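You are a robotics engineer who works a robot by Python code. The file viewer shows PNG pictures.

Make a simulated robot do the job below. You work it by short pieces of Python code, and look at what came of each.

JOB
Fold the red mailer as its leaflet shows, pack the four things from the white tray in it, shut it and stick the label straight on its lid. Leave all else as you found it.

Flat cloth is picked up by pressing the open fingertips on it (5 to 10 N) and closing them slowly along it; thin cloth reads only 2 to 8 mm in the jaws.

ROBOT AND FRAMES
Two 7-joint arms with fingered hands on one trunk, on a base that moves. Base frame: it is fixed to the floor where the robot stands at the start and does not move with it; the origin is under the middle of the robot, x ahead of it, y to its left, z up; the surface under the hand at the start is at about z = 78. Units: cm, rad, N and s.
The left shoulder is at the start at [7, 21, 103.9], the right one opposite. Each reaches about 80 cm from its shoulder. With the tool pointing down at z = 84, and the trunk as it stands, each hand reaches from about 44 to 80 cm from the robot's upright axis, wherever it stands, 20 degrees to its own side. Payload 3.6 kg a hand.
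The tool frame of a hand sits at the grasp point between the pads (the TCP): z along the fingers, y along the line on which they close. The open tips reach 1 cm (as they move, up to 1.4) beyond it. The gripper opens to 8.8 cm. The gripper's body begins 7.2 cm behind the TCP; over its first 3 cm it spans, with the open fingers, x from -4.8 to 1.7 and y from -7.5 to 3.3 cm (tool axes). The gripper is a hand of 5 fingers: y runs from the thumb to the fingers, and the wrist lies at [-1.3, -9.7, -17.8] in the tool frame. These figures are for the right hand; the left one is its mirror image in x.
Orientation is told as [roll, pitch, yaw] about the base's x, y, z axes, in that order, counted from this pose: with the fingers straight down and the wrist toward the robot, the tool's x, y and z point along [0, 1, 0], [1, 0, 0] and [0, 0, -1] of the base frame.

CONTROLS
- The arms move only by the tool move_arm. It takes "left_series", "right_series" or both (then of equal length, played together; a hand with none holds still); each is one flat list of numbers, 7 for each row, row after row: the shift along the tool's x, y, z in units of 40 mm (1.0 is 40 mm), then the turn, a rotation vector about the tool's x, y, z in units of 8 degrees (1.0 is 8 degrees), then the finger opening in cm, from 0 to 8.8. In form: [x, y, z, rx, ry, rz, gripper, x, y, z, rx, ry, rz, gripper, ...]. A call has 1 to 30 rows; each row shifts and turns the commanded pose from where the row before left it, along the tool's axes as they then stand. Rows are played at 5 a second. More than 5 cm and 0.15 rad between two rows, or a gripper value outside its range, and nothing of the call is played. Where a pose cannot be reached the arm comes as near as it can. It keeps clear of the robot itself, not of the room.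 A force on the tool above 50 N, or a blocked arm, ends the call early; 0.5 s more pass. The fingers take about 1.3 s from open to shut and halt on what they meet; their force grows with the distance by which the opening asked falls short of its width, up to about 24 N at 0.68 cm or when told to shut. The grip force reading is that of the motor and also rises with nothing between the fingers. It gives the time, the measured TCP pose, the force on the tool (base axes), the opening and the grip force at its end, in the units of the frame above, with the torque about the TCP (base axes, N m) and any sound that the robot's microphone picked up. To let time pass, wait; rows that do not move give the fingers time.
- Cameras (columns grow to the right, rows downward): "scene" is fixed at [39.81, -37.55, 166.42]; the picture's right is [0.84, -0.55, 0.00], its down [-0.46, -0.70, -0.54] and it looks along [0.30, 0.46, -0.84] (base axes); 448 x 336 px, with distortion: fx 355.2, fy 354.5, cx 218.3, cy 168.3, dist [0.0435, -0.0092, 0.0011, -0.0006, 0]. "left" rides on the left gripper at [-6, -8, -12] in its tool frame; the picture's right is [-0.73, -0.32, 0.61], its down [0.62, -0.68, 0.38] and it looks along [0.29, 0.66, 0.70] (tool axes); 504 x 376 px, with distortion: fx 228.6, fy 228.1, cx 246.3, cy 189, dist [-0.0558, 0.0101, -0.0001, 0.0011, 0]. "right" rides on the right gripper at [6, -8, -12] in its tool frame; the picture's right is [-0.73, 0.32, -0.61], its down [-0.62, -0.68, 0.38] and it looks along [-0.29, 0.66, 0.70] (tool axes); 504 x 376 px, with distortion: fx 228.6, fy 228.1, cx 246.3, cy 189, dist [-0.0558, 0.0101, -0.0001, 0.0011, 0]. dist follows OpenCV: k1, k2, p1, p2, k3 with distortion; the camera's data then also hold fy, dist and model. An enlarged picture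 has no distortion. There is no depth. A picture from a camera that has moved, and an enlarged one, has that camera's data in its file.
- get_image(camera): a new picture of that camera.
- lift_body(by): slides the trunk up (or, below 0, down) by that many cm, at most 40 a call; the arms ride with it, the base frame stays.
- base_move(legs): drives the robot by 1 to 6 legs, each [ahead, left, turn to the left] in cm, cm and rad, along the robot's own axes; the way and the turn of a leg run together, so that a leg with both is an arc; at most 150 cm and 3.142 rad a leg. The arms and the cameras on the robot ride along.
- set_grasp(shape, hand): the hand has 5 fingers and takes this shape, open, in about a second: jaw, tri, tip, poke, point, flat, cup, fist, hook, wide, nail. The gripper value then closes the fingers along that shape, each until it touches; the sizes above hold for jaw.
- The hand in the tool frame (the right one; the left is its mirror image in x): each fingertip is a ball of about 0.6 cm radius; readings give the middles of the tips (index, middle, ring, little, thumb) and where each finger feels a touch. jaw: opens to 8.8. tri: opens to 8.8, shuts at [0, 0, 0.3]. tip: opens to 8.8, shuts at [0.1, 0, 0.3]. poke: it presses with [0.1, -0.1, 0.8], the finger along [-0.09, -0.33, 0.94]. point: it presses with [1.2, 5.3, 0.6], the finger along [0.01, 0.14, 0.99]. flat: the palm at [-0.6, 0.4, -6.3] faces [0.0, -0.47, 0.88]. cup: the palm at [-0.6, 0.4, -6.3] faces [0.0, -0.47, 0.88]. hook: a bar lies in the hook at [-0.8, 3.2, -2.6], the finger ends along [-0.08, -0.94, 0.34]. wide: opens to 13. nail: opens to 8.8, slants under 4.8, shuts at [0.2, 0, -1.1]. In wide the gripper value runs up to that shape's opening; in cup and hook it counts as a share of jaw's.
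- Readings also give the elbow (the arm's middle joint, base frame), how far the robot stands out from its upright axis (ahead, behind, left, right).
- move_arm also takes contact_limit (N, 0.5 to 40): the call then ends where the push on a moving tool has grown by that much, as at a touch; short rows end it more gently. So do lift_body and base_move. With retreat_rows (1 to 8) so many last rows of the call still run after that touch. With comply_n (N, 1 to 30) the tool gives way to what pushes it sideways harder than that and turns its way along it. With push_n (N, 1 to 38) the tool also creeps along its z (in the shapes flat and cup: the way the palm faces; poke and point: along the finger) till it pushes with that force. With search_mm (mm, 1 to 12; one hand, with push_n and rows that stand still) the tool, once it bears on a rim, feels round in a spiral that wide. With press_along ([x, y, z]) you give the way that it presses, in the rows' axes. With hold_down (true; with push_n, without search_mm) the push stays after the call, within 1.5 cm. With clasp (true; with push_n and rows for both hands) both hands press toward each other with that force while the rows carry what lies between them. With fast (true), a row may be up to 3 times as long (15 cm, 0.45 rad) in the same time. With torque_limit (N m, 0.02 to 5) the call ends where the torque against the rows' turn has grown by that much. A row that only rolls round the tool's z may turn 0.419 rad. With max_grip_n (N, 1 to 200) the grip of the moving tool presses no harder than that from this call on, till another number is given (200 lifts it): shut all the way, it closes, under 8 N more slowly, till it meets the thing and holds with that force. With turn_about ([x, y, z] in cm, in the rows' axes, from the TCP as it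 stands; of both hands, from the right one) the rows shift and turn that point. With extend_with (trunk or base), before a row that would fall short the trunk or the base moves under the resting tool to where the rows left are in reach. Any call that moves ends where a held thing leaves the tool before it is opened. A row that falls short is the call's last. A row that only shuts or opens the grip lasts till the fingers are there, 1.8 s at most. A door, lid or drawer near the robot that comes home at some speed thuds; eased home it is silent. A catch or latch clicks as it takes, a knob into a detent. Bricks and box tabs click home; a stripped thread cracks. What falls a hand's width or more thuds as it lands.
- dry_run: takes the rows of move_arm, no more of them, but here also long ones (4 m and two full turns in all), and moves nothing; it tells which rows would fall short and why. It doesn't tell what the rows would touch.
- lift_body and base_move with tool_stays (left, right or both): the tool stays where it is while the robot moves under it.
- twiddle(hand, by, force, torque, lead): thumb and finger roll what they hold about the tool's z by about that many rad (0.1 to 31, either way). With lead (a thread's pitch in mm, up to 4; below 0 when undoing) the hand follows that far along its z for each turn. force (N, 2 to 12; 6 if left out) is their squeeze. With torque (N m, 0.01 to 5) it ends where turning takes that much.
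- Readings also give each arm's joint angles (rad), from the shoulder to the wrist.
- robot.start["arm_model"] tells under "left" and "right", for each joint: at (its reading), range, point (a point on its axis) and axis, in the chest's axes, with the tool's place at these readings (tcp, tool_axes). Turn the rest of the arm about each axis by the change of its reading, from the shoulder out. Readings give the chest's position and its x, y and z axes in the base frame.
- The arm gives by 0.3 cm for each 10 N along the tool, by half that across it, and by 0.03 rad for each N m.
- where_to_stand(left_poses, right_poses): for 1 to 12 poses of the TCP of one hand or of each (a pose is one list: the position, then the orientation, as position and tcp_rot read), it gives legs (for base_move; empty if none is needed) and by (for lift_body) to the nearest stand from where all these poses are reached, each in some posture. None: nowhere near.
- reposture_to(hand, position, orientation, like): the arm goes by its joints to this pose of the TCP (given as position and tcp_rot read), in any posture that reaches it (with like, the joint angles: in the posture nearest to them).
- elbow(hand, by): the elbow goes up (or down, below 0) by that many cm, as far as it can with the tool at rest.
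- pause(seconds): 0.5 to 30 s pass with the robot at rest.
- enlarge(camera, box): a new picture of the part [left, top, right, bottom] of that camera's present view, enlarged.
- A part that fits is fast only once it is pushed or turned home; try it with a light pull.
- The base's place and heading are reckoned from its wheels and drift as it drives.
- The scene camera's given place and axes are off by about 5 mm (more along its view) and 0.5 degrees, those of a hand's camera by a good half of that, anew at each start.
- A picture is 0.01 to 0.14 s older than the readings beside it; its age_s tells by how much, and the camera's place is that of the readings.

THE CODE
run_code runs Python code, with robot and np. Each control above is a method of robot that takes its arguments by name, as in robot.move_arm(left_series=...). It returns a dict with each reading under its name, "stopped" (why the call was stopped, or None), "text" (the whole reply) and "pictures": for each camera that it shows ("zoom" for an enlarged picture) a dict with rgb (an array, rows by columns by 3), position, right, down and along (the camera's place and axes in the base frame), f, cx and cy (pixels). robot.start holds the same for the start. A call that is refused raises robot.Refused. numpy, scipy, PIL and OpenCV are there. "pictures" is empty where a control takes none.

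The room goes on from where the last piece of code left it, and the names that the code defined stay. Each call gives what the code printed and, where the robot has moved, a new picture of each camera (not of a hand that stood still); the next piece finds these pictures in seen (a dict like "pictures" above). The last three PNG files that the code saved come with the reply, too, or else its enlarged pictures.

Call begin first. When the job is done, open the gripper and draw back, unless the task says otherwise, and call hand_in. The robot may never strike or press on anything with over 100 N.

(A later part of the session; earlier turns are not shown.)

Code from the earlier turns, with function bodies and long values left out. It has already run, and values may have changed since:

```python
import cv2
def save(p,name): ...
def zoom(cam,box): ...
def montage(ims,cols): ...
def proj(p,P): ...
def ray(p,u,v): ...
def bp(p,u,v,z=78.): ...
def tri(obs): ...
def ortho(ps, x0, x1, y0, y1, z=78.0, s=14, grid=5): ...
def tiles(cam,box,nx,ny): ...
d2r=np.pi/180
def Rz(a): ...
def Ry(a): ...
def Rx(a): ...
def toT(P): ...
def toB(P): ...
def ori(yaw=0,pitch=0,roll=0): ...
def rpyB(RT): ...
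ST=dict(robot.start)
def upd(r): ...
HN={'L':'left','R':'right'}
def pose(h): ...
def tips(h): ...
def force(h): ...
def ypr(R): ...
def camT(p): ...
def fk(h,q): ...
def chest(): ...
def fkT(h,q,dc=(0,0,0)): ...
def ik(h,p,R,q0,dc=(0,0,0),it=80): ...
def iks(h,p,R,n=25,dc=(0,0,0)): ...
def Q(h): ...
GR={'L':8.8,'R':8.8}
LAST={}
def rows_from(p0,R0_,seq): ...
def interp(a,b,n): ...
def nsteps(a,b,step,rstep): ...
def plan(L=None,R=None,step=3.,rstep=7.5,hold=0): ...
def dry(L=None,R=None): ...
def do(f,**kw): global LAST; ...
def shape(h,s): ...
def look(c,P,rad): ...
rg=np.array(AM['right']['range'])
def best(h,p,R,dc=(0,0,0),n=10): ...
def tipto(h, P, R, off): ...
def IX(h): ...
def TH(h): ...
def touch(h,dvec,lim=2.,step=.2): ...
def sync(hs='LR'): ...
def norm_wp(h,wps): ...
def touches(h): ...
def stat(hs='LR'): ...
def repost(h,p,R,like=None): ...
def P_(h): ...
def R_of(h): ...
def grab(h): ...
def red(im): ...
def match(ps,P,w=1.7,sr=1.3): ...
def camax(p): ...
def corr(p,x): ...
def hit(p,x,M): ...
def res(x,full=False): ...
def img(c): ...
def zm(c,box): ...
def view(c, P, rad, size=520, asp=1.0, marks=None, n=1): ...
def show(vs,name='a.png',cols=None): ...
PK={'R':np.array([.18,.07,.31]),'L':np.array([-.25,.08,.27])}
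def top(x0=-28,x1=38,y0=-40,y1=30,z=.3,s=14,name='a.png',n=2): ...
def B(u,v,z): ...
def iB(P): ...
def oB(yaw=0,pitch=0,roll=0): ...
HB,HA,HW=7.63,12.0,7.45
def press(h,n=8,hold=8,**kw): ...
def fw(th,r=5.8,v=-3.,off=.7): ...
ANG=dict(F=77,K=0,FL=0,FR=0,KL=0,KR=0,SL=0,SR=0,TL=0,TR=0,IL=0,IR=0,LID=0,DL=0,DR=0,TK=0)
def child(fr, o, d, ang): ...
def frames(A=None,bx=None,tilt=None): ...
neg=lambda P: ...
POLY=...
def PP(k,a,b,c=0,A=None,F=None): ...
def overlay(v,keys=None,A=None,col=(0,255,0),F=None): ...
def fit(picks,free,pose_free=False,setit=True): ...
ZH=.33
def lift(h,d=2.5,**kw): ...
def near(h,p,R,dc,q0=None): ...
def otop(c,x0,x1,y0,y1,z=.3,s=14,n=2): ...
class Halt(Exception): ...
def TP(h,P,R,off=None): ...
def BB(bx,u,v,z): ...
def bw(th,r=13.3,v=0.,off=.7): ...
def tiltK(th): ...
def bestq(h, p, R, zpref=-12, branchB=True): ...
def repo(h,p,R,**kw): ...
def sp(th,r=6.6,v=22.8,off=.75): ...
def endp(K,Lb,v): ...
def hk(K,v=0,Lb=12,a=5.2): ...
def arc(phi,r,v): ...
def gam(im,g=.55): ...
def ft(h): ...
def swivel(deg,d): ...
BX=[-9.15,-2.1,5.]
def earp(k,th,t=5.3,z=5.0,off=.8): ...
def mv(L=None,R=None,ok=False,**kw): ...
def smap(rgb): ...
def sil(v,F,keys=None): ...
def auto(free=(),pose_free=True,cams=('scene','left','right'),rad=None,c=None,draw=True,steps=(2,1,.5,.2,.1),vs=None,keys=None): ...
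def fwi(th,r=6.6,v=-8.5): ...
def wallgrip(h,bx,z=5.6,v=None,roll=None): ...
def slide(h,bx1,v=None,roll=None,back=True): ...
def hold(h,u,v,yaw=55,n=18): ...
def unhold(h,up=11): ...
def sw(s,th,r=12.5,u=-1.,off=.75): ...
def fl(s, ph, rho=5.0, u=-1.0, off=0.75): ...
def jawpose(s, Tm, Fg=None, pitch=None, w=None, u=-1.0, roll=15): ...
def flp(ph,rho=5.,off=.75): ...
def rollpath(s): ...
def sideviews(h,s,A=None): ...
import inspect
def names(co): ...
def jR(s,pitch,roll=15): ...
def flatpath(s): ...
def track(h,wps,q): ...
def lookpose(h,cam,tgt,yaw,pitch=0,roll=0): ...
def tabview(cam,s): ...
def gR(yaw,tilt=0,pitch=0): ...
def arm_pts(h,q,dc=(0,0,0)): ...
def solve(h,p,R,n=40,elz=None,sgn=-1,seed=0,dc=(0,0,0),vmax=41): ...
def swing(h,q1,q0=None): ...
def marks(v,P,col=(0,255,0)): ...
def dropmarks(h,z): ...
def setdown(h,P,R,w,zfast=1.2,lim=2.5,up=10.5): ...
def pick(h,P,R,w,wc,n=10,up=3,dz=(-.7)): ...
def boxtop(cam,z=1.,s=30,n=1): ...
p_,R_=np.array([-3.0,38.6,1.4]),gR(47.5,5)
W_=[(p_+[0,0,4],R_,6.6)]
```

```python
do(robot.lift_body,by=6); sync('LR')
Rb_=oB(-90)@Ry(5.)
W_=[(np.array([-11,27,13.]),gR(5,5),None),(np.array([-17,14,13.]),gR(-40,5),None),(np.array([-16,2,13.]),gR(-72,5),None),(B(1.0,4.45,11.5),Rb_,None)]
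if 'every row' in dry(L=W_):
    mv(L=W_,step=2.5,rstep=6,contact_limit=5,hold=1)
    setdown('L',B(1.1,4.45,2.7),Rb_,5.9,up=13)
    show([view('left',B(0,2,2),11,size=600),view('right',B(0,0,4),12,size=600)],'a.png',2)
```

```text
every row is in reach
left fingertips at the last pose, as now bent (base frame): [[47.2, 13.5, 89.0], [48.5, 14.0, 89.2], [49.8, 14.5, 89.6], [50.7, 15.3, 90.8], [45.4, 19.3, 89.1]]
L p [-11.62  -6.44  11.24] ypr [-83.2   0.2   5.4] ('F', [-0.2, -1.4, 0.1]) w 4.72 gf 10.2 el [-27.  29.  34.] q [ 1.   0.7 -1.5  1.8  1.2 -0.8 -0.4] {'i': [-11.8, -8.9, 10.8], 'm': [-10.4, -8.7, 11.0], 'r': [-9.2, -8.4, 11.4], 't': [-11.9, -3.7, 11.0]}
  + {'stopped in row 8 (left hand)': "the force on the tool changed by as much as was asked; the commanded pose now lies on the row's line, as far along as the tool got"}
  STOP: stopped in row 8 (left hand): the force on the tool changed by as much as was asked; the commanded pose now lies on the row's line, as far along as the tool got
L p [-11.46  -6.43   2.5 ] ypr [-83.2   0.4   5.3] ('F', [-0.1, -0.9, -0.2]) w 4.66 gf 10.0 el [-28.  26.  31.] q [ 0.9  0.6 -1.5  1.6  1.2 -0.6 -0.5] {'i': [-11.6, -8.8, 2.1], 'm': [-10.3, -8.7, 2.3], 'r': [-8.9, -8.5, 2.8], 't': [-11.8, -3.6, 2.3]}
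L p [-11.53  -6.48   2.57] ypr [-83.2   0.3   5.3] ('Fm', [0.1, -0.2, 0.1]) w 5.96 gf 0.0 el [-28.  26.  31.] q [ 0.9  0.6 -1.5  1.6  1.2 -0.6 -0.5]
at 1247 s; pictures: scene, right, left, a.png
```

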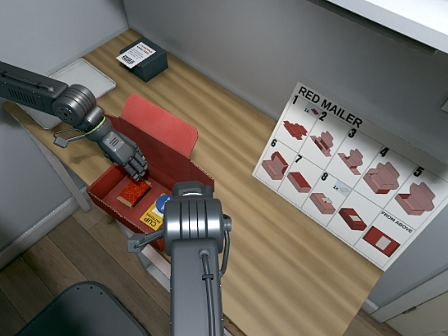

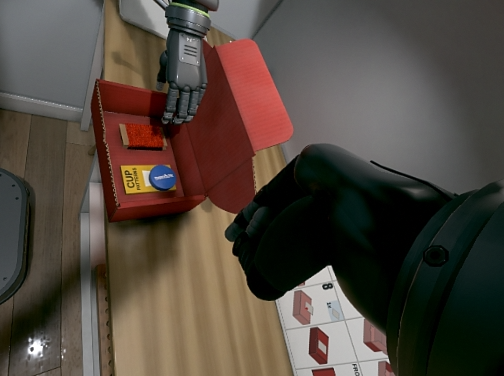

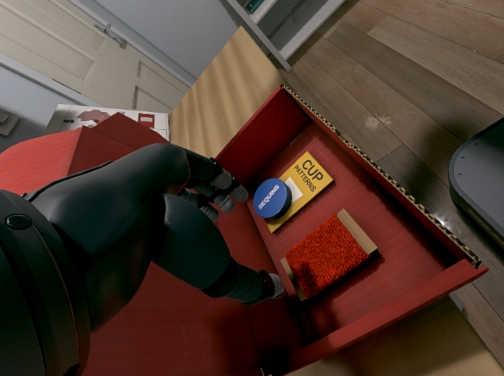

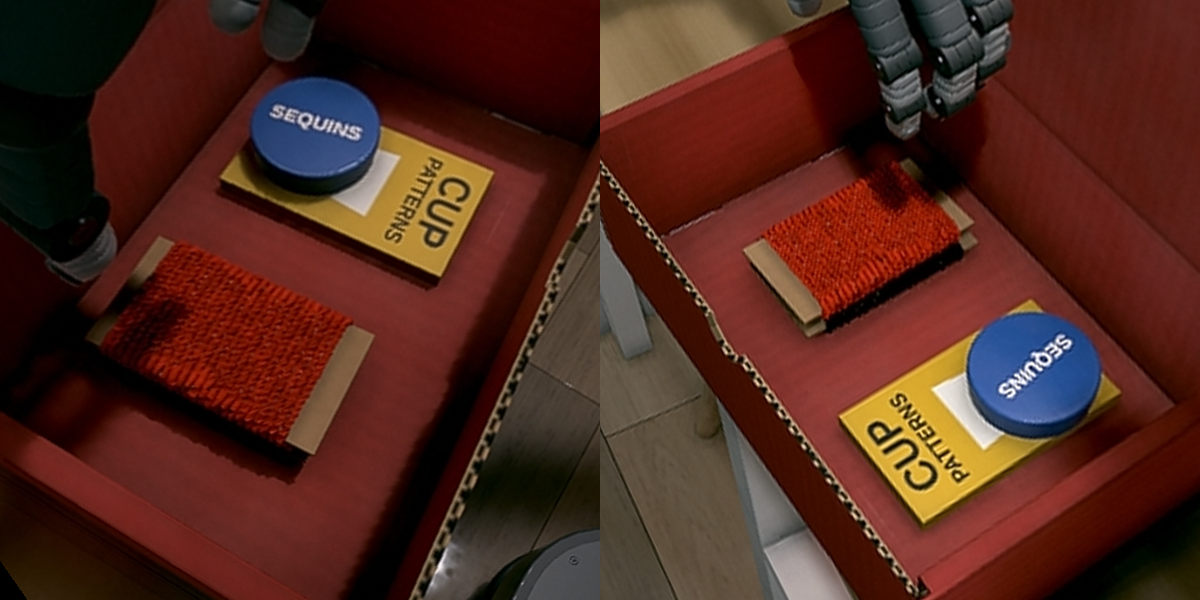

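```python
for k_ in('DL','DR','TK','LID'): print(k_,POLY[k_])
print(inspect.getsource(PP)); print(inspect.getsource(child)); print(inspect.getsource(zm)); print(ZH,HW)
mv(L=(np.array([-22,10,20.]),gR(-45,5),None),R=(np.array([-22,-34,22.]),gR(45),None),step=2.5,rstep=6)
ims_=[zm('scene',[c_[0]-24,c_[1]-22,c_[0]+24,c_[1]+22]) for c_ in((276,167),(299,182),(323,200),(352,218),(381,240))]
save(np.hstack([cv2.resize(x_['rgb'],(380,348)) for x_ in ims_]),'a.png')
```

```text
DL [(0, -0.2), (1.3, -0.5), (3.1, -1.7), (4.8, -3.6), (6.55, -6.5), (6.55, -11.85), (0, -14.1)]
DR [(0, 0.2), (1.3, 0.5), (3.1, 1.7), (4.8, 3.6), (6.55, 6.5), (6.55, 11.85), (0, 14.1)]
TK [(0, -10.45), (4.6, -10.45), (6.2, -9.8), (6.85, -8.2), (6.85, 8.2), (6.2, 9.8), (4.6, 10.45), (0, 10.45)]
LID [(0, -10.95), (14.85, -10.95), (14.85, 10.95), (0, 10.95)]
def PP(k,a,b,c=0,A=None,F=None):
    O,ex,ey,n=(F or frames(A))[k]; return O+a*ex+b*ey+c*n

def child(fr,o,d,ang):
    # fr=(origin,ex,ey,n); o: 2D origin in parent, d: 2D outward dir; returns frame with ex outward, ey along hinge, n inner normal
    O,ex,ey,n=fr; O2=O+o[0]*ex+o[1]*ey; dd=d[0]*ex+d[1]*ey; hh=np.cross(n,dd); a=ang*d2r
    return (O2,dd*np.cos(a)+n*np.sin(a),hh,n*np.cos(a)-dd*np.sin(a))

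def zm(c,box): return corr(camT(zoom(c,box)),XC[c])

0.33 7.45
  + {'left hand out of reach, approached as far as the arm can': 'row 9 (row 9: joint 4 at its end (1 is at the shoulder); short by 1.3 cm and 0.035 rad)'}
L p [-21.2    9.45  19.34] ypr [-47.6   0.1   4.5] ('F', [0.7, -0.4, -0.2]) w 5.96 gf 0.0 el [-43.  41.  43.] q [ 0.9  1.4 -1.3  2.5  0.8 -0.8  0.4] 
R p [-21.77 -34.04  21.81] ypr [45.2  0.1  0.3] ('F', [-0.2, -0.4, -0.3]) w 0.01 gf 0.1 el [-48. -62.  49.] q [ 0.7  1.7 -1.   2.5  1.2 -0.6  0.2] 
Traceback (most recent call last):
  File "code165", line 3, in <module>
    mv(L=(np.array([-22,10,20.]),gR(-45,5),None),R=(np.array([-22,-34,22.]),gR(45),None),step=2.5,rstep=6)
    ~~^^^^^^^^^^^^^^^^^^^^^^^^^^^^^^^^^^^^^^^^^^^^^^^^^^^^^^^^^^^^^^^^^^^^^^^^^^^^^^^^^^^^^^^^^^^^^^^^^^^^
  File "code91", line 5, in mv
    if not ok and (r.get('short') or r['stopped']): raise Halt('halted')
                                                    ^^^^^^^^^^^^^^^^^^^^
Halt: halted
at 1250 s; pictures: scene, right, left
```

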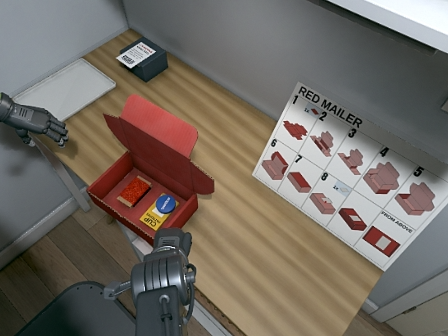

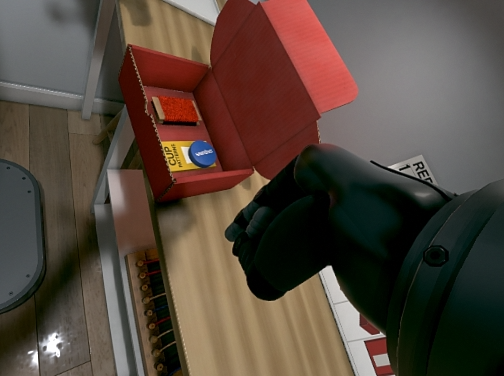

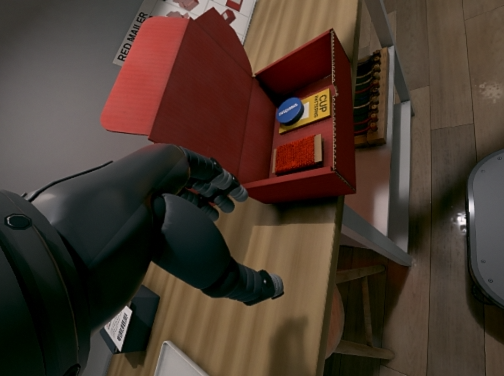

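```python
ims_=[zm('scene',[c_[0]-24,c_[1]-22,c_[0]+24,c_[1]+22]) for c_ in((276,167),(299,182),(323,200),(352,218),(381,240),(412,196))]
save(np.vstack([np.hstack([cv2.resize(x_['rgb'],(480,440)) for x_ in ims_[i:i+3]]) for i in(0,3)]),'b.png')
vs_=auto(('LID','DL','DR','TK'),c=B(4,0,12),rad=20,keys=['base','LID','DL','DR','TK','F'])
```

```text
BX [-12.22 -11.03   6.73] {'LID': -2.8, 'DL': -2.8, 'DR': 1.0, 'TK': -42.0}
at 1250 s; pictures: b.png, a.png
```

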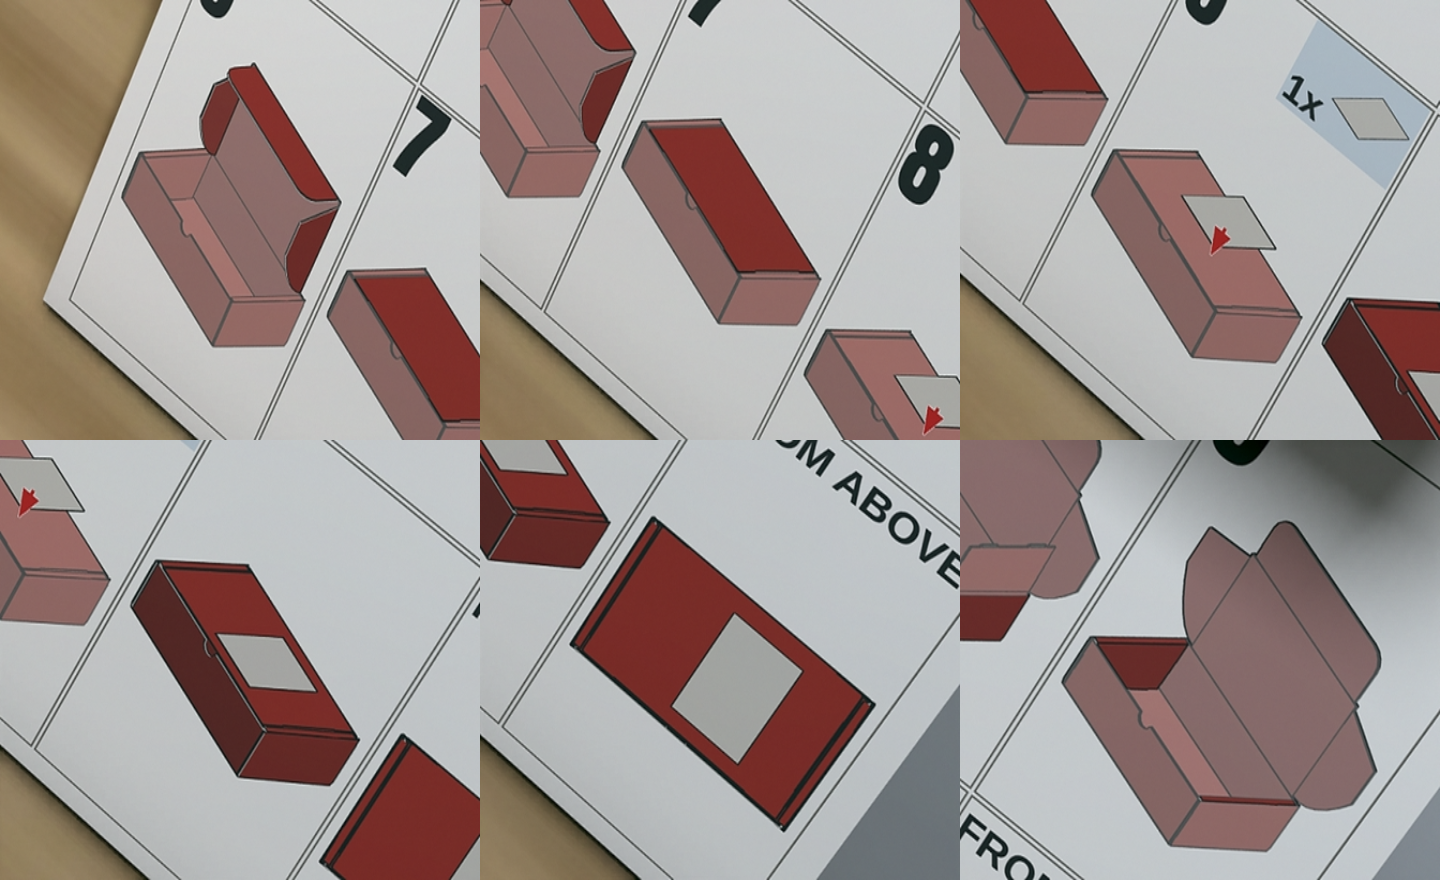

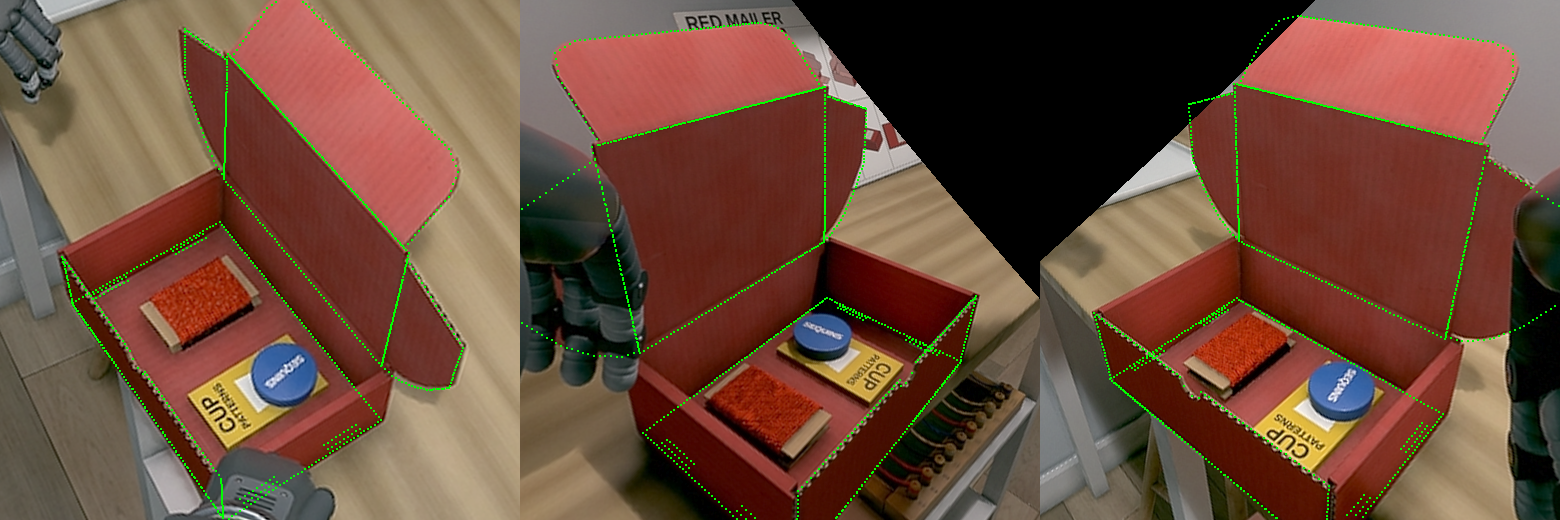

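```python
g0_,Rg_=wallgrip('L',BX); print(g0_,ypr(Rg_))
dry(L=[(g0_+[0,0,8],Rg_,4.5),(g0_,Rg_,4.5),wallgrip('L',np.array([-9.8,-10.5,0.]))])
print(LAST['left_shape'], chest()[0])
```

```text
[-20.2   -8.44   5.6 ] [  6.73   0.   -25.  ]
every row is in reach
left fingertips at the last pose, as now bent (base frame): [[44.8, 14.4, 83.7], [44.6, 15.7, 83.1], [44.2, 17.0, 82.8], [43.8, 18.5, 83.2], [37.9, 13.0, 83.5]]
jaw [-55.76  -9.96  47.72]
at 1250 s; pictures: scene
```

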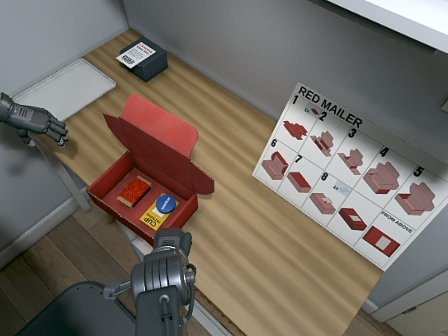

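```python
sync('L'); mv(L=(None,None,4.5),hold=1,max_grip_n=20,quiet=True)
slide('L',[-9.8,-10.5,-1.])
mv(L=(np.array([-19,9,17.]),gR(-45,5),None),step=2.5,rstep=6,quiet=True)
vs_=auto(('LID',),c=B(4,0,10),rad=20,keys=['base','LID','DL','DR','TK','F'])
```

```text
every row is in reach
left fingertips at the last pose, as now bent (base frame): [[44.2, 14.3, 83.7], [43.9, 15.6, 83.1], [43.6, 16.9, 82.8], [43.3, 18.4, 83.2], [38.6, 13.4, 83.5]]
L p [-20.18  -8.45   5.76] ypr [  6.8  -0.3 -25.2] ('Fm', [0.1, -0.2, 0.1]) w 0.0 gf 20.0 el [-39.  27.  23.] q [ 0.4  0.6 -1.3  2.1 -0.2 -1.2  1.7] {'i': [-20.0, -8.8, 5.5], 'm': [-20.1, -7.8, 5.2], 'r': [-20.4, -6.5, 4.8], 'l': [-20.8, -4.8, 5.2], 't': [-20.4, -8.6, 5.6]}
L p [-17.47  -7.14   5.83] ypr [ -0.6  -0.5 -25. ] ('Fm', [-0.2, -0.1, 0.1]) w 0.0 gf 19.4 el [-37.  29.  26.] q [ 0.5  0.7 -1.3  2.1  0.  -1.   1.6] {'i': [-17.3, -7.7, 5.7], 'm': [-17.4, -6.5, 5.2], 'r': [-17.5, -5.0, 4.9], 't': [-17.7, -7.2, 5.6]}
  off L [-0.24 -0.3   0.29] 0.3
BX [-9.24 -9.72  6.78] {'LID': -2.1}
at 1268 s; pictures: scene, left, a.png
```

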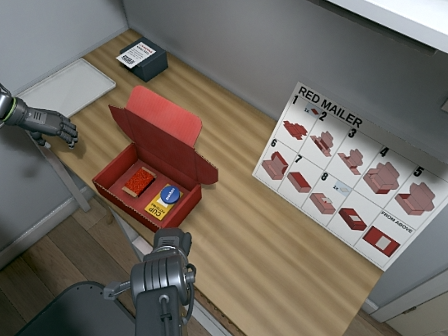

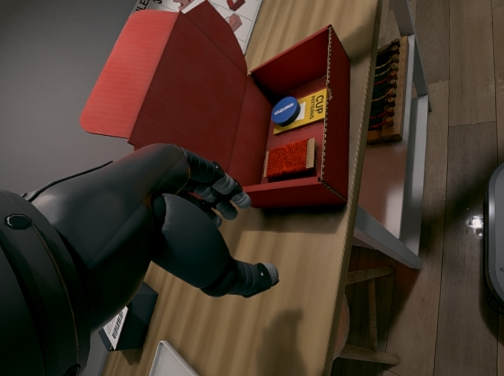

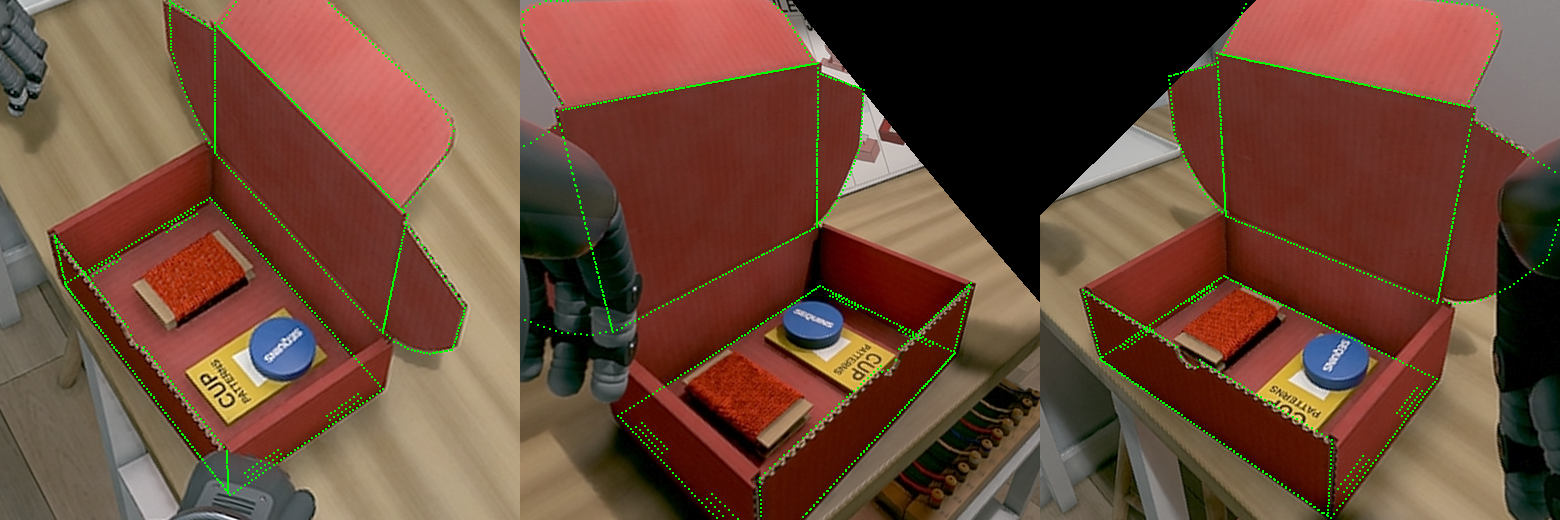

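```python
shape('L','fist'); shape('L','poke'); GR['L']=0; sync('LR')
def dp(s,de,d=5.0,a=7.5,off=.8,lid=None):
    t=de*d2r; l=(ANG['LID'] if lid is None else lid)*d2r
    x=d*np.sin(t)-off*np.cos(t); y=10.95+d*np.cos(t)+off*np.sin(t)   # x: toward the lid's inside
    return B(HB-a*np.sin(l)-x*np.cos(l),s*y,ZH+HW+a*np.cos(l)-x*np.sin(l))
def dpath(s,des,yw0=86,yw1=60):
    h='L' if s>0 else 'R'
    return [TP(h,dp(s,de),oB(-s*np.interp(de,[0,40,130],[yw0,yw0-4,yw1]),-55),PK[h]) for de in des]
DA=[TP('L',B(2,24,17),oB(-70,-45),PK['L']),TP('L',B(10.5,22,15.5),oB(-86,-55),PK['L']),TP('L',B(10.3,16,15.3),oB(-86,-55),PK['L'])]
DB=dpath(1,[0,20,40,60,80,100,115,128])
dry(L=DA+DB)
print(solve('R',B(-1.7,3,13),oB(55))[:2]); stat()
```

```text
left hand would fall short: row 2, 3 (row 2: joint 5, 6 at its end (1 is at the shoulder); short by 1.0 cm and 0.035 rad; another posture of the arm reaches the last pose; with extend_with the robot looks for a place from which the rows are in reach)
left fingertips at the last pose, as now bent (base frame): [[50.6, 22.8, 93.8], [47.9, 26.1, 95.2], [48.2, 27.5, 95.3], [48.6, 28.6, 95.5], [48.1, 21.4, 97.6]]
[(np.float64(0.4), array([ 1.04,  0.53, -1.48,  1.85,  0.89, -0.9 ,  0.32]), array([-24., -44.,  34.])), (np.float64(0.39), array([ 1.09,  0.53, -1.54,  1.85,  0.9 , -0.86,  0.35]), array([-24., -44.,  35.]))]
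L p [-19.27   8.71  17.3 ] ypr [-44.8  -0.3   5. ] ('F', [-0.7, 0.3, 0.2]) w 0.01 gf 0.0 el [-41.  40.  41.] q [ 0.9  1.3 -1.4  2.4  0.7 -0.8  0.5] 
R p [-21.81 -34.02  21.93] ypr [45.2  0.1  0.2] ('F', [0.4, 0.5, -0.4]) w 0.01 gf 0.1 el [-48. -62.  49.] q [ 0.7  1.7 -1.   2.5  1.2 -0.6  0.2]
at 1271 s; pictures: scene, left
```

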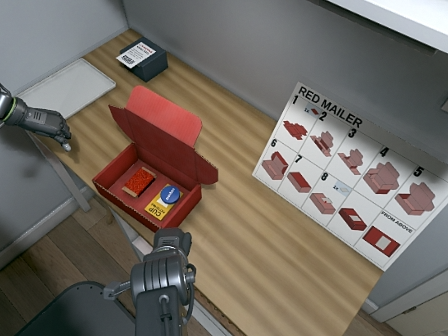

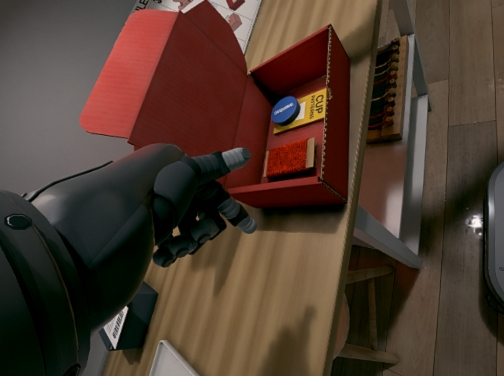

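```python
print(ST['left_fingertips'],ST['right_fingertips'])
for sg_ in(-1,1):
    s_=solve('L',*DA[1],sgn=sg_); print(sg_,s_[:2])
    if s_: track('L',DA+DB,s_[0][1])
```

```text
[[-0.07, 0.91, 0.47], [0.76, -0.2, -3.72], [2.05, -0.57, -4.3], [3.14, -0.63, -4.65], [-2.78, 3.32, -2.63]] [[0.23, 0.01, 0.28], [-0.79, -0.3, -3.9], [-2.13, -0.62, -4.58], [-3.12, -0.82, -5.07], [0.49, -0.35, -3.37]]
-1 []
1 []
at 1271 s; pictures: none, as the robot has not moved
```

```python
shape('L','flat'); shape('L','fist'); shape('L','poke'); GR['L']=0; sync('L'); print(ST['left_fingertips'])
def margin(h,p,R,dc=(0,0,0),n=8,sg=(-1,1)):
    rs=np.random.RandomState(1); best=(-1,None,None)
    for sgn in sg:
        for i in range(n):
            q0=np.array([.7,.9,-1.,1.4,-sgn*1.6,.8*sgn,sgn*1.2+.5])+rs.randn(7)*np.array([.4,.3,.6,.2,.6,.3,.6])
            q,e,el=ik(h,np.array(p,float),R,np.clip(q0,rg[:,0]+.05,rg[:,1]-.05),dc=dc,it=50)
            if e<3e-3 and q[1]<1.5:
                m=np.minimum(q-rg[:,0],rg[:,1]-q).min()
                if m>best[0]: best=(round(float(m),2),np.round(q,1),np.round(el))
    return best
for dz_ in(0,-8,-15):
    for yw_,pt_ in((86,-55),(86,-35),(75,-45),(75,-30),(65,-35)):
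        print(dz_,yw_,pt_,'L',*margin('L',*TP('L',B(10.5,19,15.5),oB(-yw_,pt_),PK['L']),dc=(0,0,dz_),n=4),' R',*margin('R',*TP('R',B(10.5,-19,15.5),oB(yw_-7,pt_),PK['R']),dc=(0,0,dz_),n=4))
```

```text
[[-0.29, -0.51, 0.15], [0.75, -0.35, -3.51], [2.09, -0.58, -4.08], [3.19, -0.73, -4.77], [-1.3, 0.46, -3.09]]
0 86 -55 L -1 None None  R -1 None None
0 86 -35 L 0.28 [ 0.9  0.8 -1.1  1.1 -0.6  1.1  1.4] [-31.  31.  34.]  R 0.03 [ 1.   0.5 -1.1  0.6 -0.7  1.4  1.3] [-24. -44.  34.]
0 75 -45 L 0.46 [ 0.7  0.8 -1.   1.2 -0.4  1.   1.3] [-34.  33.  32.]  R 0.24 [ 0.9  0.6 -1.   0.8 -0.5  1.2  1.3] [-28. -47.  32.]
0 75 -30 L 0.59 [ 0.8  0.9 -1.1  1.3 -0.7  0.8  1.6] [-33.  34.  34.]  R 0.39 [ 0.9  0.7 -1.1  1.  -0.8  1.   1.6] [-28. -49.  34.]
0 65 -35 L 0.82 [ 0.7  1.  -1.   1.5 -0.6  0.6  1.6] [-36.  35.  34.]  R 0.63 [ 0.8  0.8 -1.   1.2 -0.7  0.8  1.6] [-31. -51.  33.]
-8 86 -55 L 0.16 [ 0.8  0.8 -1.   1.1 -0.3  1.3  1.3] [-32.  32.  26.]  R -1 None None
-8 86 -35 L 0.32 [ 1.   0.9 -1.1  1.3 -0.6  1.1  1.6] [-32.  34.  29.]  R 0.11 [ 1.1  0.7 -1.1  0.9 -0.7  1.3  1.5] [-25. -48.  29.]
-8 75 -45 L 0.55 [ 0.8  1.  -1.   1.4 -0.4  0.9  1.5] [-35.  35.  28.]  R 0.35 [ 0.9  0.8 -1.   1.1 -0.5  1.1  1.5] [-29. -51.  27.]
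-8 75 -30 L 0.59 [ 0.9  1.  -1.1  1.5 -0.8  0.8  1.8] [-34.  36.  30.]  R 0.41 [ 1.   0.8 -1.1  1.2 -0.8  1.   1.8] [-28. -51.  29.]
-8 65 -35 L 0.85 [ 0.8  1.1 -1.1  1.6 -0.7  0.6  1.8] [-36.  37.  30.]  R 0.66 [ 0.9  0.9 -1.1  1.4 -0.7  0.8  1.8] [-31. -53.  28.]
-15 86 -55 L 0.24 [ 0.9  0.9 -1.   1.2 -0.3  1.2  1.5] [-32.  34.  22.]  R 0.03 [ 1.1  0.7 -1.1  0.9 -0.3  1.4  1.5] [-26. -48.  22.]
-15 86 -35 L 0.31 [ 1.1  1.  -1.1  1.4 -0.7  1.1  1.8] [-32.  35.  25.]  R 0.12 [ 1.2  0.7 -1.1  1.  -0.7  1.3  1.7] [-26. -50.  25.]
-15 75 -45 L 0.58 [ 0.9  1.1 -1.   1.5 -0.4  0.8  1.6] [-35.  37.  24.]  R 0.39 [ 1.   0.9 -1.   1.2 -0.5  1.   1.7] [-29. -52.  23.]
-15 75 -30 L 0.55 [ 1.1  1.1 -1.1  1.6 -0.8  0.9  2. ] [-34.  37.  26.]  R 0.38 [ 1.1  0.9 -1.1  1.3 -0.8  1.   1.9] [-28. -52.  25.]
-15 65 -35 L 0.79 [ 1.   1.2 -1.1  1.7 -0.8  0.6  2. ] [-36.  38.  26.]  R 0.65 [ 1.1  1.  -1.1  1.5 -0.8  0.8  2. ] [-31. -55.  24.]
at 1274 s; pictures: scene
```

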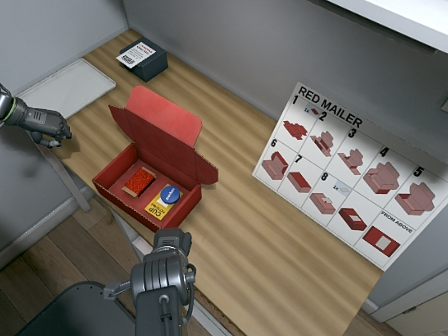

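```python
def dR(s,de,y0=78,y1=58,p=-45): return oB(-s*np.interp(de,[0,30,130],[y0,y0,y1]),p)@Ry(s*np.interp(de,[0,50],[-8,0]))
def dpath(s,des,y0=78,**kw):
    h='L' if s>0 else 'R'
    return [TP(h,dp(s,de,d=np.interp(de,[0,60],[5.4,4.8]),**kw),dR(s,de,y0),PK[h]) for de in des]
DA=[TP('L',B(10.5,22,15.5),dR(1,0),PK['L']),TP('L',B(10.3,16.4,15.3),dR(1,0),PK['L'])]
DB=dpath(1,[0,20,40,60,80,100,115,128])
w0_=TP('L',B(-2,25,20),oB(-65,-40),PK['L'])
m_=margin('L',*w0_,sg=(1,)); print(m_); swing('L',m_[1])
s_=solve('R',[-15,-26,18.],oB(55)); print(s_[0]); swing('R',s_[0][1])
```

```text
(0.59, array([ 0.2,  1.4, -0.8,  1.9,  0.1,  0.6,  1. ]), array([-46.,  41.,  42.]))
[-19.   9.  17.] [-41.  40.  42.]
[-16.   8.  18.] [-42.  40.  41.]
[-13.   9.  19.] [-43.  40.  41.]
[-11.  10.  20.] [-44.  41.  41.]
[-11.  11.  20.] [-44.  41.  41.]
[-12.  12.  21.] [-45.  41.  41.]
[-14.  14.  20.] [-46.  41.  41.]
(np.float64(0.38), array([ 0.59,  1.09, -0.86,  2.18,  1.23, -0.99, -0.17]), array([-38., -57.,  35.]))
[-22. -34.  22.] [-47. -62.  49.]
[-21. -33.  21.] [-46. -62.  47.]
[-19. -32.  20.] [-44. -61.  44.]
[-18. -31.  20.] [-42. -61.  42.]
[-17. -29.  19.] [-41. -60.  40.]
[-16. -28.  19.] [-39. -58.  37.]
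[-15. -26.  18.] [-38. -57.  35.]
at 1274 s; pictures: none, as the robot has not moved
```

```python
repost('R',np.array([-15,-26,18.]),oB(55),s_[0][1])
mv(L=(np.array([-19,16,19.]),None,0.),quiet=True)
repost('L',*w0_,m_[1]); print(ST['left_fingertips'])
hold('R',-1.2,0.1,n=20)
if 'every row' in dry(L=DA+DB):
    mv(L=DA[0],step=2,rstep=6,contact_limit=4,quiet=True)
    mv(L=DA[1],step=.8,contact_limit=3,hold=1)
    print(np.round([iB(t_) for t_ in tips('L')],1))
    show([overlay(x_,['LID','DL','base']) for x_ in(view('scene',B(6,13,14),11),view('left',B(7,12,14),10))],'a.png',2)
```

```text
R p [-15.01 -25.96  18.01] ypr [61.7  0.   0.1] ('F', [0.4, -0.1, 0.5]) w 0.01 gf 0.0 el [-38. -57.  35.] q [ 0.6  1.1 -0.8  2.2  1.2 -1.  -0.2] 
L p [-14.09  15.18  20.13] ypr [-58.1 -40.   -0.1] ('F', [0.0, -0.2, -0.2]) w 0.01 gf 0.0 el [-47.  41.  43.] q [ 0.2  1.4 -0.8  1.9  0.1  0.6  0.9] 
[[-0.21, -0.05, 0.3], [0.71, -0.37, -3.98], [2.09, -0.6, -4.7], [3.04, -0.71, -5.2], [-0.5, -0.19, -3.46]]
  + {'right_still pressing with': 20}
R p [-10.39  -9.75   1.04] ypr [61.7 -0.4  0.1] ('Fm', [0.8, 1.3, 16.8]) w 0.01 gf 0.2 el [-32. -42.  24.] q [ 0.6  0.4 -1.1  1.5  0.8 -0.8 -0.2] {'i': [-10.8, -9.4, 0.3]}
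every row is in reach
left fingertips at the last pose, as now bent (base frame): [[50.0, 23.2, 93.3], [47.9, 25.8, 96.1], [48.1, 27.4, 96.5], [48.4, 28.5, 96.7], [47.6, 24.6, 95.8]]
  + {'right_still pressing with': 20}
  + {'right_still pressing with': 20}
L p [-0.8   8.07 15.57] ypr [-71.4 -45.   -7.9] ('F', [0.2, -0.3, 0.0]) w 0.01 gf 0.1 el [-31.  30.  32.] q [ 0.8  0.7 -1.   1.  -0.5  1.1  1.4] 
[[10.3 16.5 15.3]
 [11.1 19.9 18. ]
 [12.4 20.7 18.2]
 [13.3 21.2 18.4]
 [ 9.9 19.2 17.9]]
at 1298 s; pictures: scene, right, left, a.png
```

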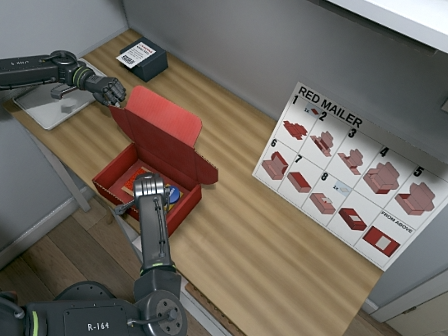

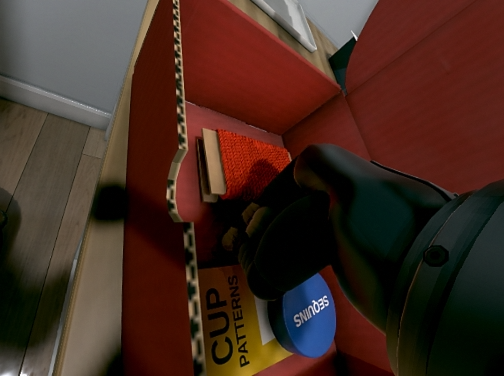

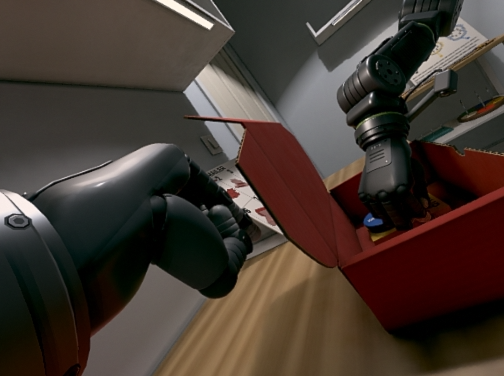

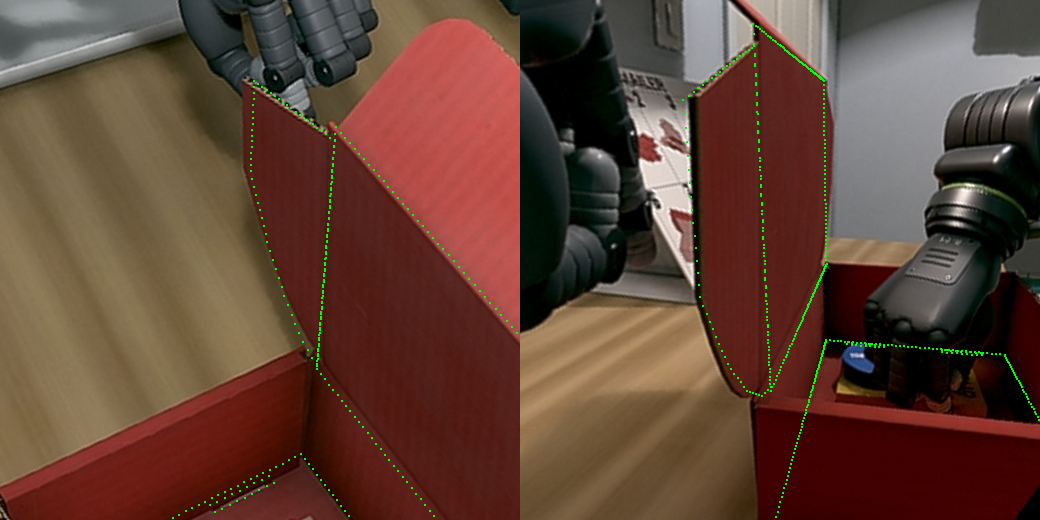

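```python
try:
    for w_ in DB[:4]:
        mv(L=w_,step=.5,rstep=3,contact_limit=5,hold=3)
except Halt as e: print('HALT',e)
print(np.round([iB(t_) for t_ in tips('L')],1))
show([overlay(x_,['LID','DL','base'],A={'DL':60}) for x_ in(view('scene',B(6,11,14),11),view('left',B(6,12,14),10))],'a.png',2)
```

```text
+ {'right_still pressing with': 20}
L p [-2.3   7.78 15.35] ypr [-71.3 -45.   -7.9] ('Fm', [0.1, -0.0, 0.2]) w 0.01 gf 0.1 el [-32.  31.  31.] q [ 0.8  0.8 -1.   1.1 -0.5  1.1  1.4] 
  + {'right_still pressing with': 20}
L p [-4.1   7.32 15.49] ypr [-71.1 -44.9  -4.9] ('Fm', [1.6, 0.4, -0.4]) w 0.01 gf 0.2 el [-34.  33.  32.] q [ 0.7  0.9 -1.   1.3 -0.4  1.   1.3] {'i': [-4.8, 7.7, 16.9]}
  + {'right_still pressing with': 20}
L p [-5.6   6.28 15.45] ypr [-69.2 -45.3  -1.8] ('Fm', [1.5, 1.3, 0.1]) w 0.01 gf 0.1 el [-37.  34.  32.] q [ 0.6  0.9 -1.   1.5 -0.4  0.8  1.3] {'i': [-6.1, 5.9, 15.2]}
  + {'right_still pressing with': 20}
L p [-6.66  5.07 15.64] ypr [-65.4 -45.   -0.1] ('Fm', [1.6, 1.8, 0.6]) w 0.01 gf 0.0 el [-39.  35.  31.] q [ 0.5  0.9 -0.9  1.6 -0.4  0.6  1.3] {'i': [-7.1, 4.4, 15.4], 't': [-8.7, 7.5, 15.8]}
[[ 4.2 14.  15.5]
 [ 4.1 17.5 18.2]
 [ 5.2 18.6 18.5]
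 [ 5.9 19.3 18.8]
 [ 3.1 16.7 17.8]]
at 1305 s; pictures: scene, left, a.png
```

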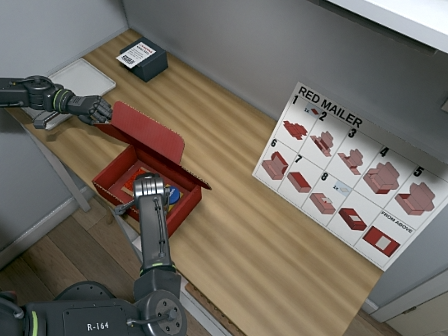

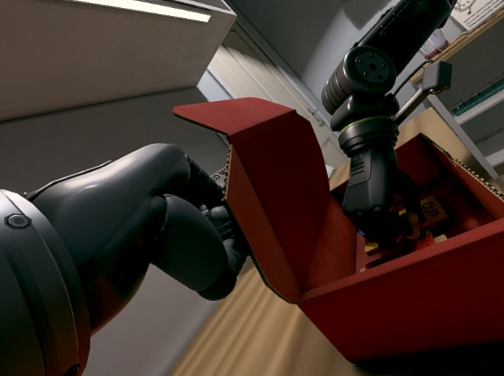

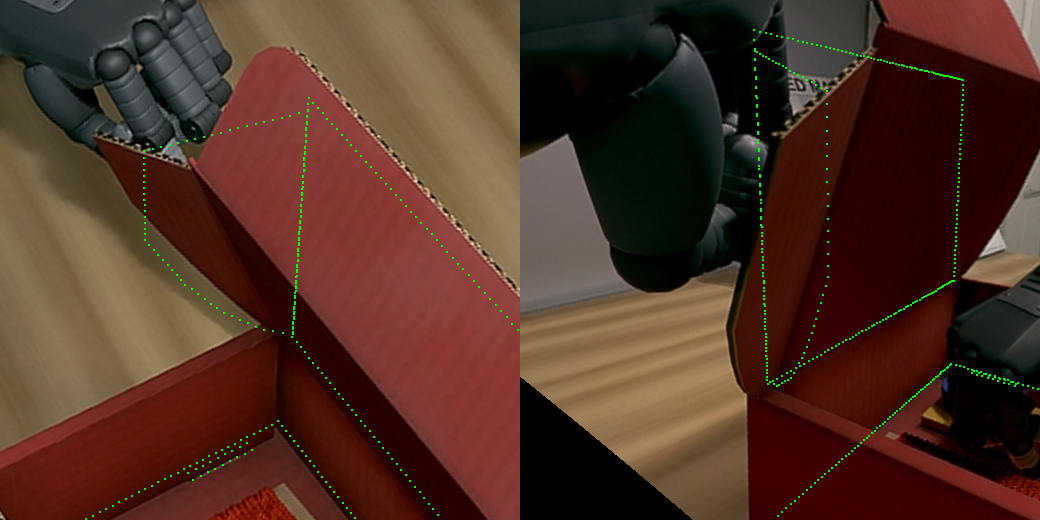

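```python
ANG.update(LID=22,DL=14)
vs_=auto(('LID','DL'),c=B(4,4,13),rad=17,keys=['base','LID','DL','DR','TK'],cams=('scene','left'))
print(touches('L') if 'touches' in globals() else '')
F_=frames(); O_,ex_,ey_,n_=F_['DL']
for t_ in list(tips('L'))+list(touches('L').values()): print(np.round([(np.array(t_)-O_)@ex_,(np.array(t_)-O_)@ey_,(np.array(t_)-O_)@n_],2))
v_=view('left',P_('L')+[-1,2,1],5,size=700); save(gam(v_['rgb'],.55),'b.png')
```

```text
BX [-9.47 -9.55  6.38] {'LID': 17.3, 'DL': 22.0}
{'i': [-7.1, 4.4, 15.4], 't': [-8.7, 7.5, 15.8]}
[ 3.03 -8.39 -0.26]
[  6.05 -10.99  -2.13]
[  6.61 -10.99  -3.61]
[  6.96 -11.03  -4.63]
[  5.68 -10.91  -0.87]
[ 2.95 -8.39  0.24]
[ 6.38 -9.13  0.02]
at 1305 s; pictures: a.png, b.png
```

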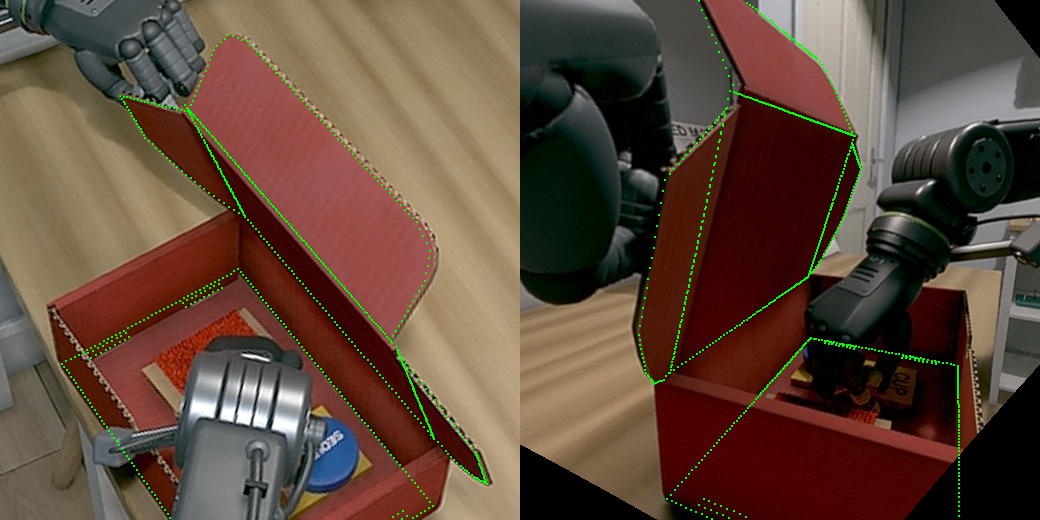

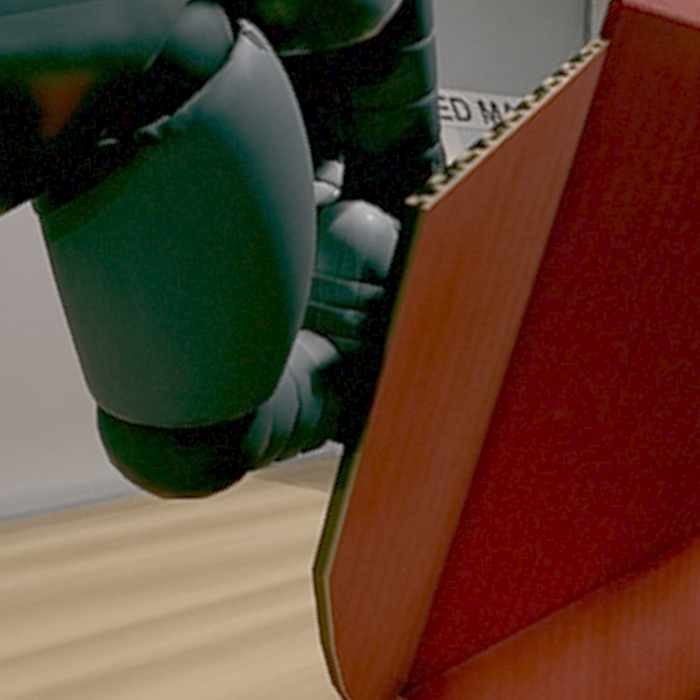

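```python
def dpw(s,de,lid,d=5.5,a=7.,y0=78):
    h='L' if s>0 else 'R'
    return TP(h,dp(s,de,d=d,a=a,off=.72,lid=lid),dR(s,min(de,130),y0),PK[h])
def dstat(s,fit=True):
    h='L' if s>0 else 'R'; k='D'+h
    if fit: auto(('LID',k),pose_free=False,c=B(4,4*s,13),rad=17,keys=['base','LID','DL','DR','TK'],cams=('scene',HN[h]))
    O,ex,ey,n=frames()[k]; t=tips(h)[0]; print('tip d,a,n',np.round([(t-O)@ex,abs((t-O)@ey),(t-O)@n],2))
try:
    mv(L=[dpw(1,23,17,d=4.3,a=7.6),dpw(1,25,17,d=5.5,a=7)],step=.5,rstep=3,contact_limit=5,hold=3)
    mv(L=dpw(1,42,18),step=.4,rstep=3,contact_limit=5,hold=3)
except Halt as e: print('HALT',e)
ANG.update(LID=19,DL=38); dstat(1)
```

```text
+ {'right_still pressing with': 20}
L p [-7.09  7.26 14.17] ypr [-71.6 -45.1  -4.1] ('Fm', [2.0, -0.3, 1.3]) w 0.01 gf 0.1 el [-37.  34.  31.] q [ 0.6  0.9 -1.   1.4 -0.4  0.9  1.3] {'i': [-7.6, 7.0, 13.8]}
  + {'right_still pressing with': 20}
L p [-8.64  6.51 13.77] ypr [-69.2 -45.   -1.5] ('Fm', [1.8, 1.2, 0.5]) w 0.01 gf 0.1 el [-39.  35.  31.] q [ 0.5  1.  -1.   1.5 -0.4  0.8  1.2] {'i': [-9.1, 6.0, 13.1]}
BX [-9.47 -9.55  6.38] {'LID': 13.0, 'DL': 43.6}
tip d,a,n [ 6.57  6.75 -0.69]
at 1310 s; pictures: scene, left, a.png
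```

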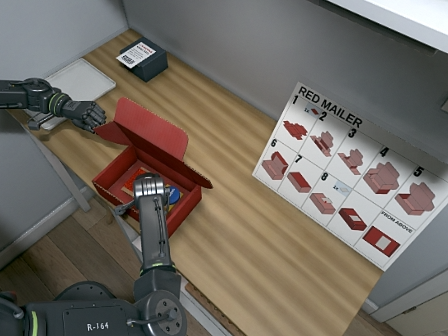

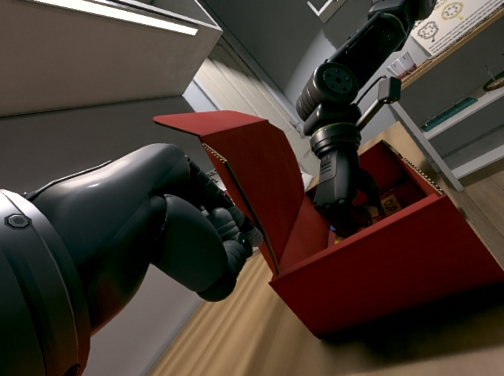

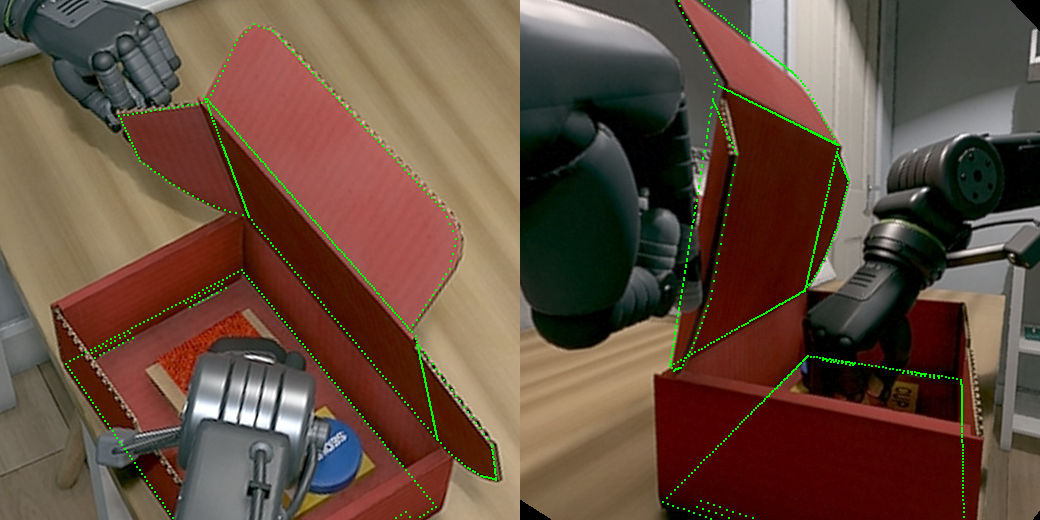

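```python
try:
    mv(L=[dpw(1,48,12,d=5.2,a=7.4),dpw(1,65,10,d=4.9,a=7.5)],step=.4,rstep=3,contact_limit=5,hold=2)
    mv(L=[dpw(1,80,7,d=4.8,a=7.5),dpw(1,95,4,d=4.7,a=7.5)],step=.4,rstep=3,contact_limit=5,hold=3)
except Halt as e: print('HALT',e)
ANG.update(LID=4,DL=95); dstat(1)
```

```text
+ {'right_still pressing with': 20}
L p [-8.61  4.83 14.71] ypr [-64.7 -45.   -0.3] ('Fm', [0.3, 2.8, -0.2]) w 0.01 gf 0.2 el [-40.  35.  31.] q [ 0.4  1.  -0.9  1.7 -0.4  0.6  1.2] {'i': [-8.6, 3.8, 14.3]}
  + {'right_still pressing with': 20}
L p [-8.23  2.38 15.18] ypr [-58.3 -45.2  -0.3] ('Fm', [-0.2, 1.9, -0.0]) w 0.01 gf 0.0 el [-40.  35.  30.] q [ 0.4  0.9 -0.9  1.8 -0.4  0.4  1.2] {'i': [-8.4, 1.8, 14.5]}
BX [-9.47 -9.55  6.38] {'LID': 5.8, 'DL': 88.3}
tip d,a,n [ 4.81  7.58 -0.72]
at 1315 s; pictures: scene, left, a.png
```

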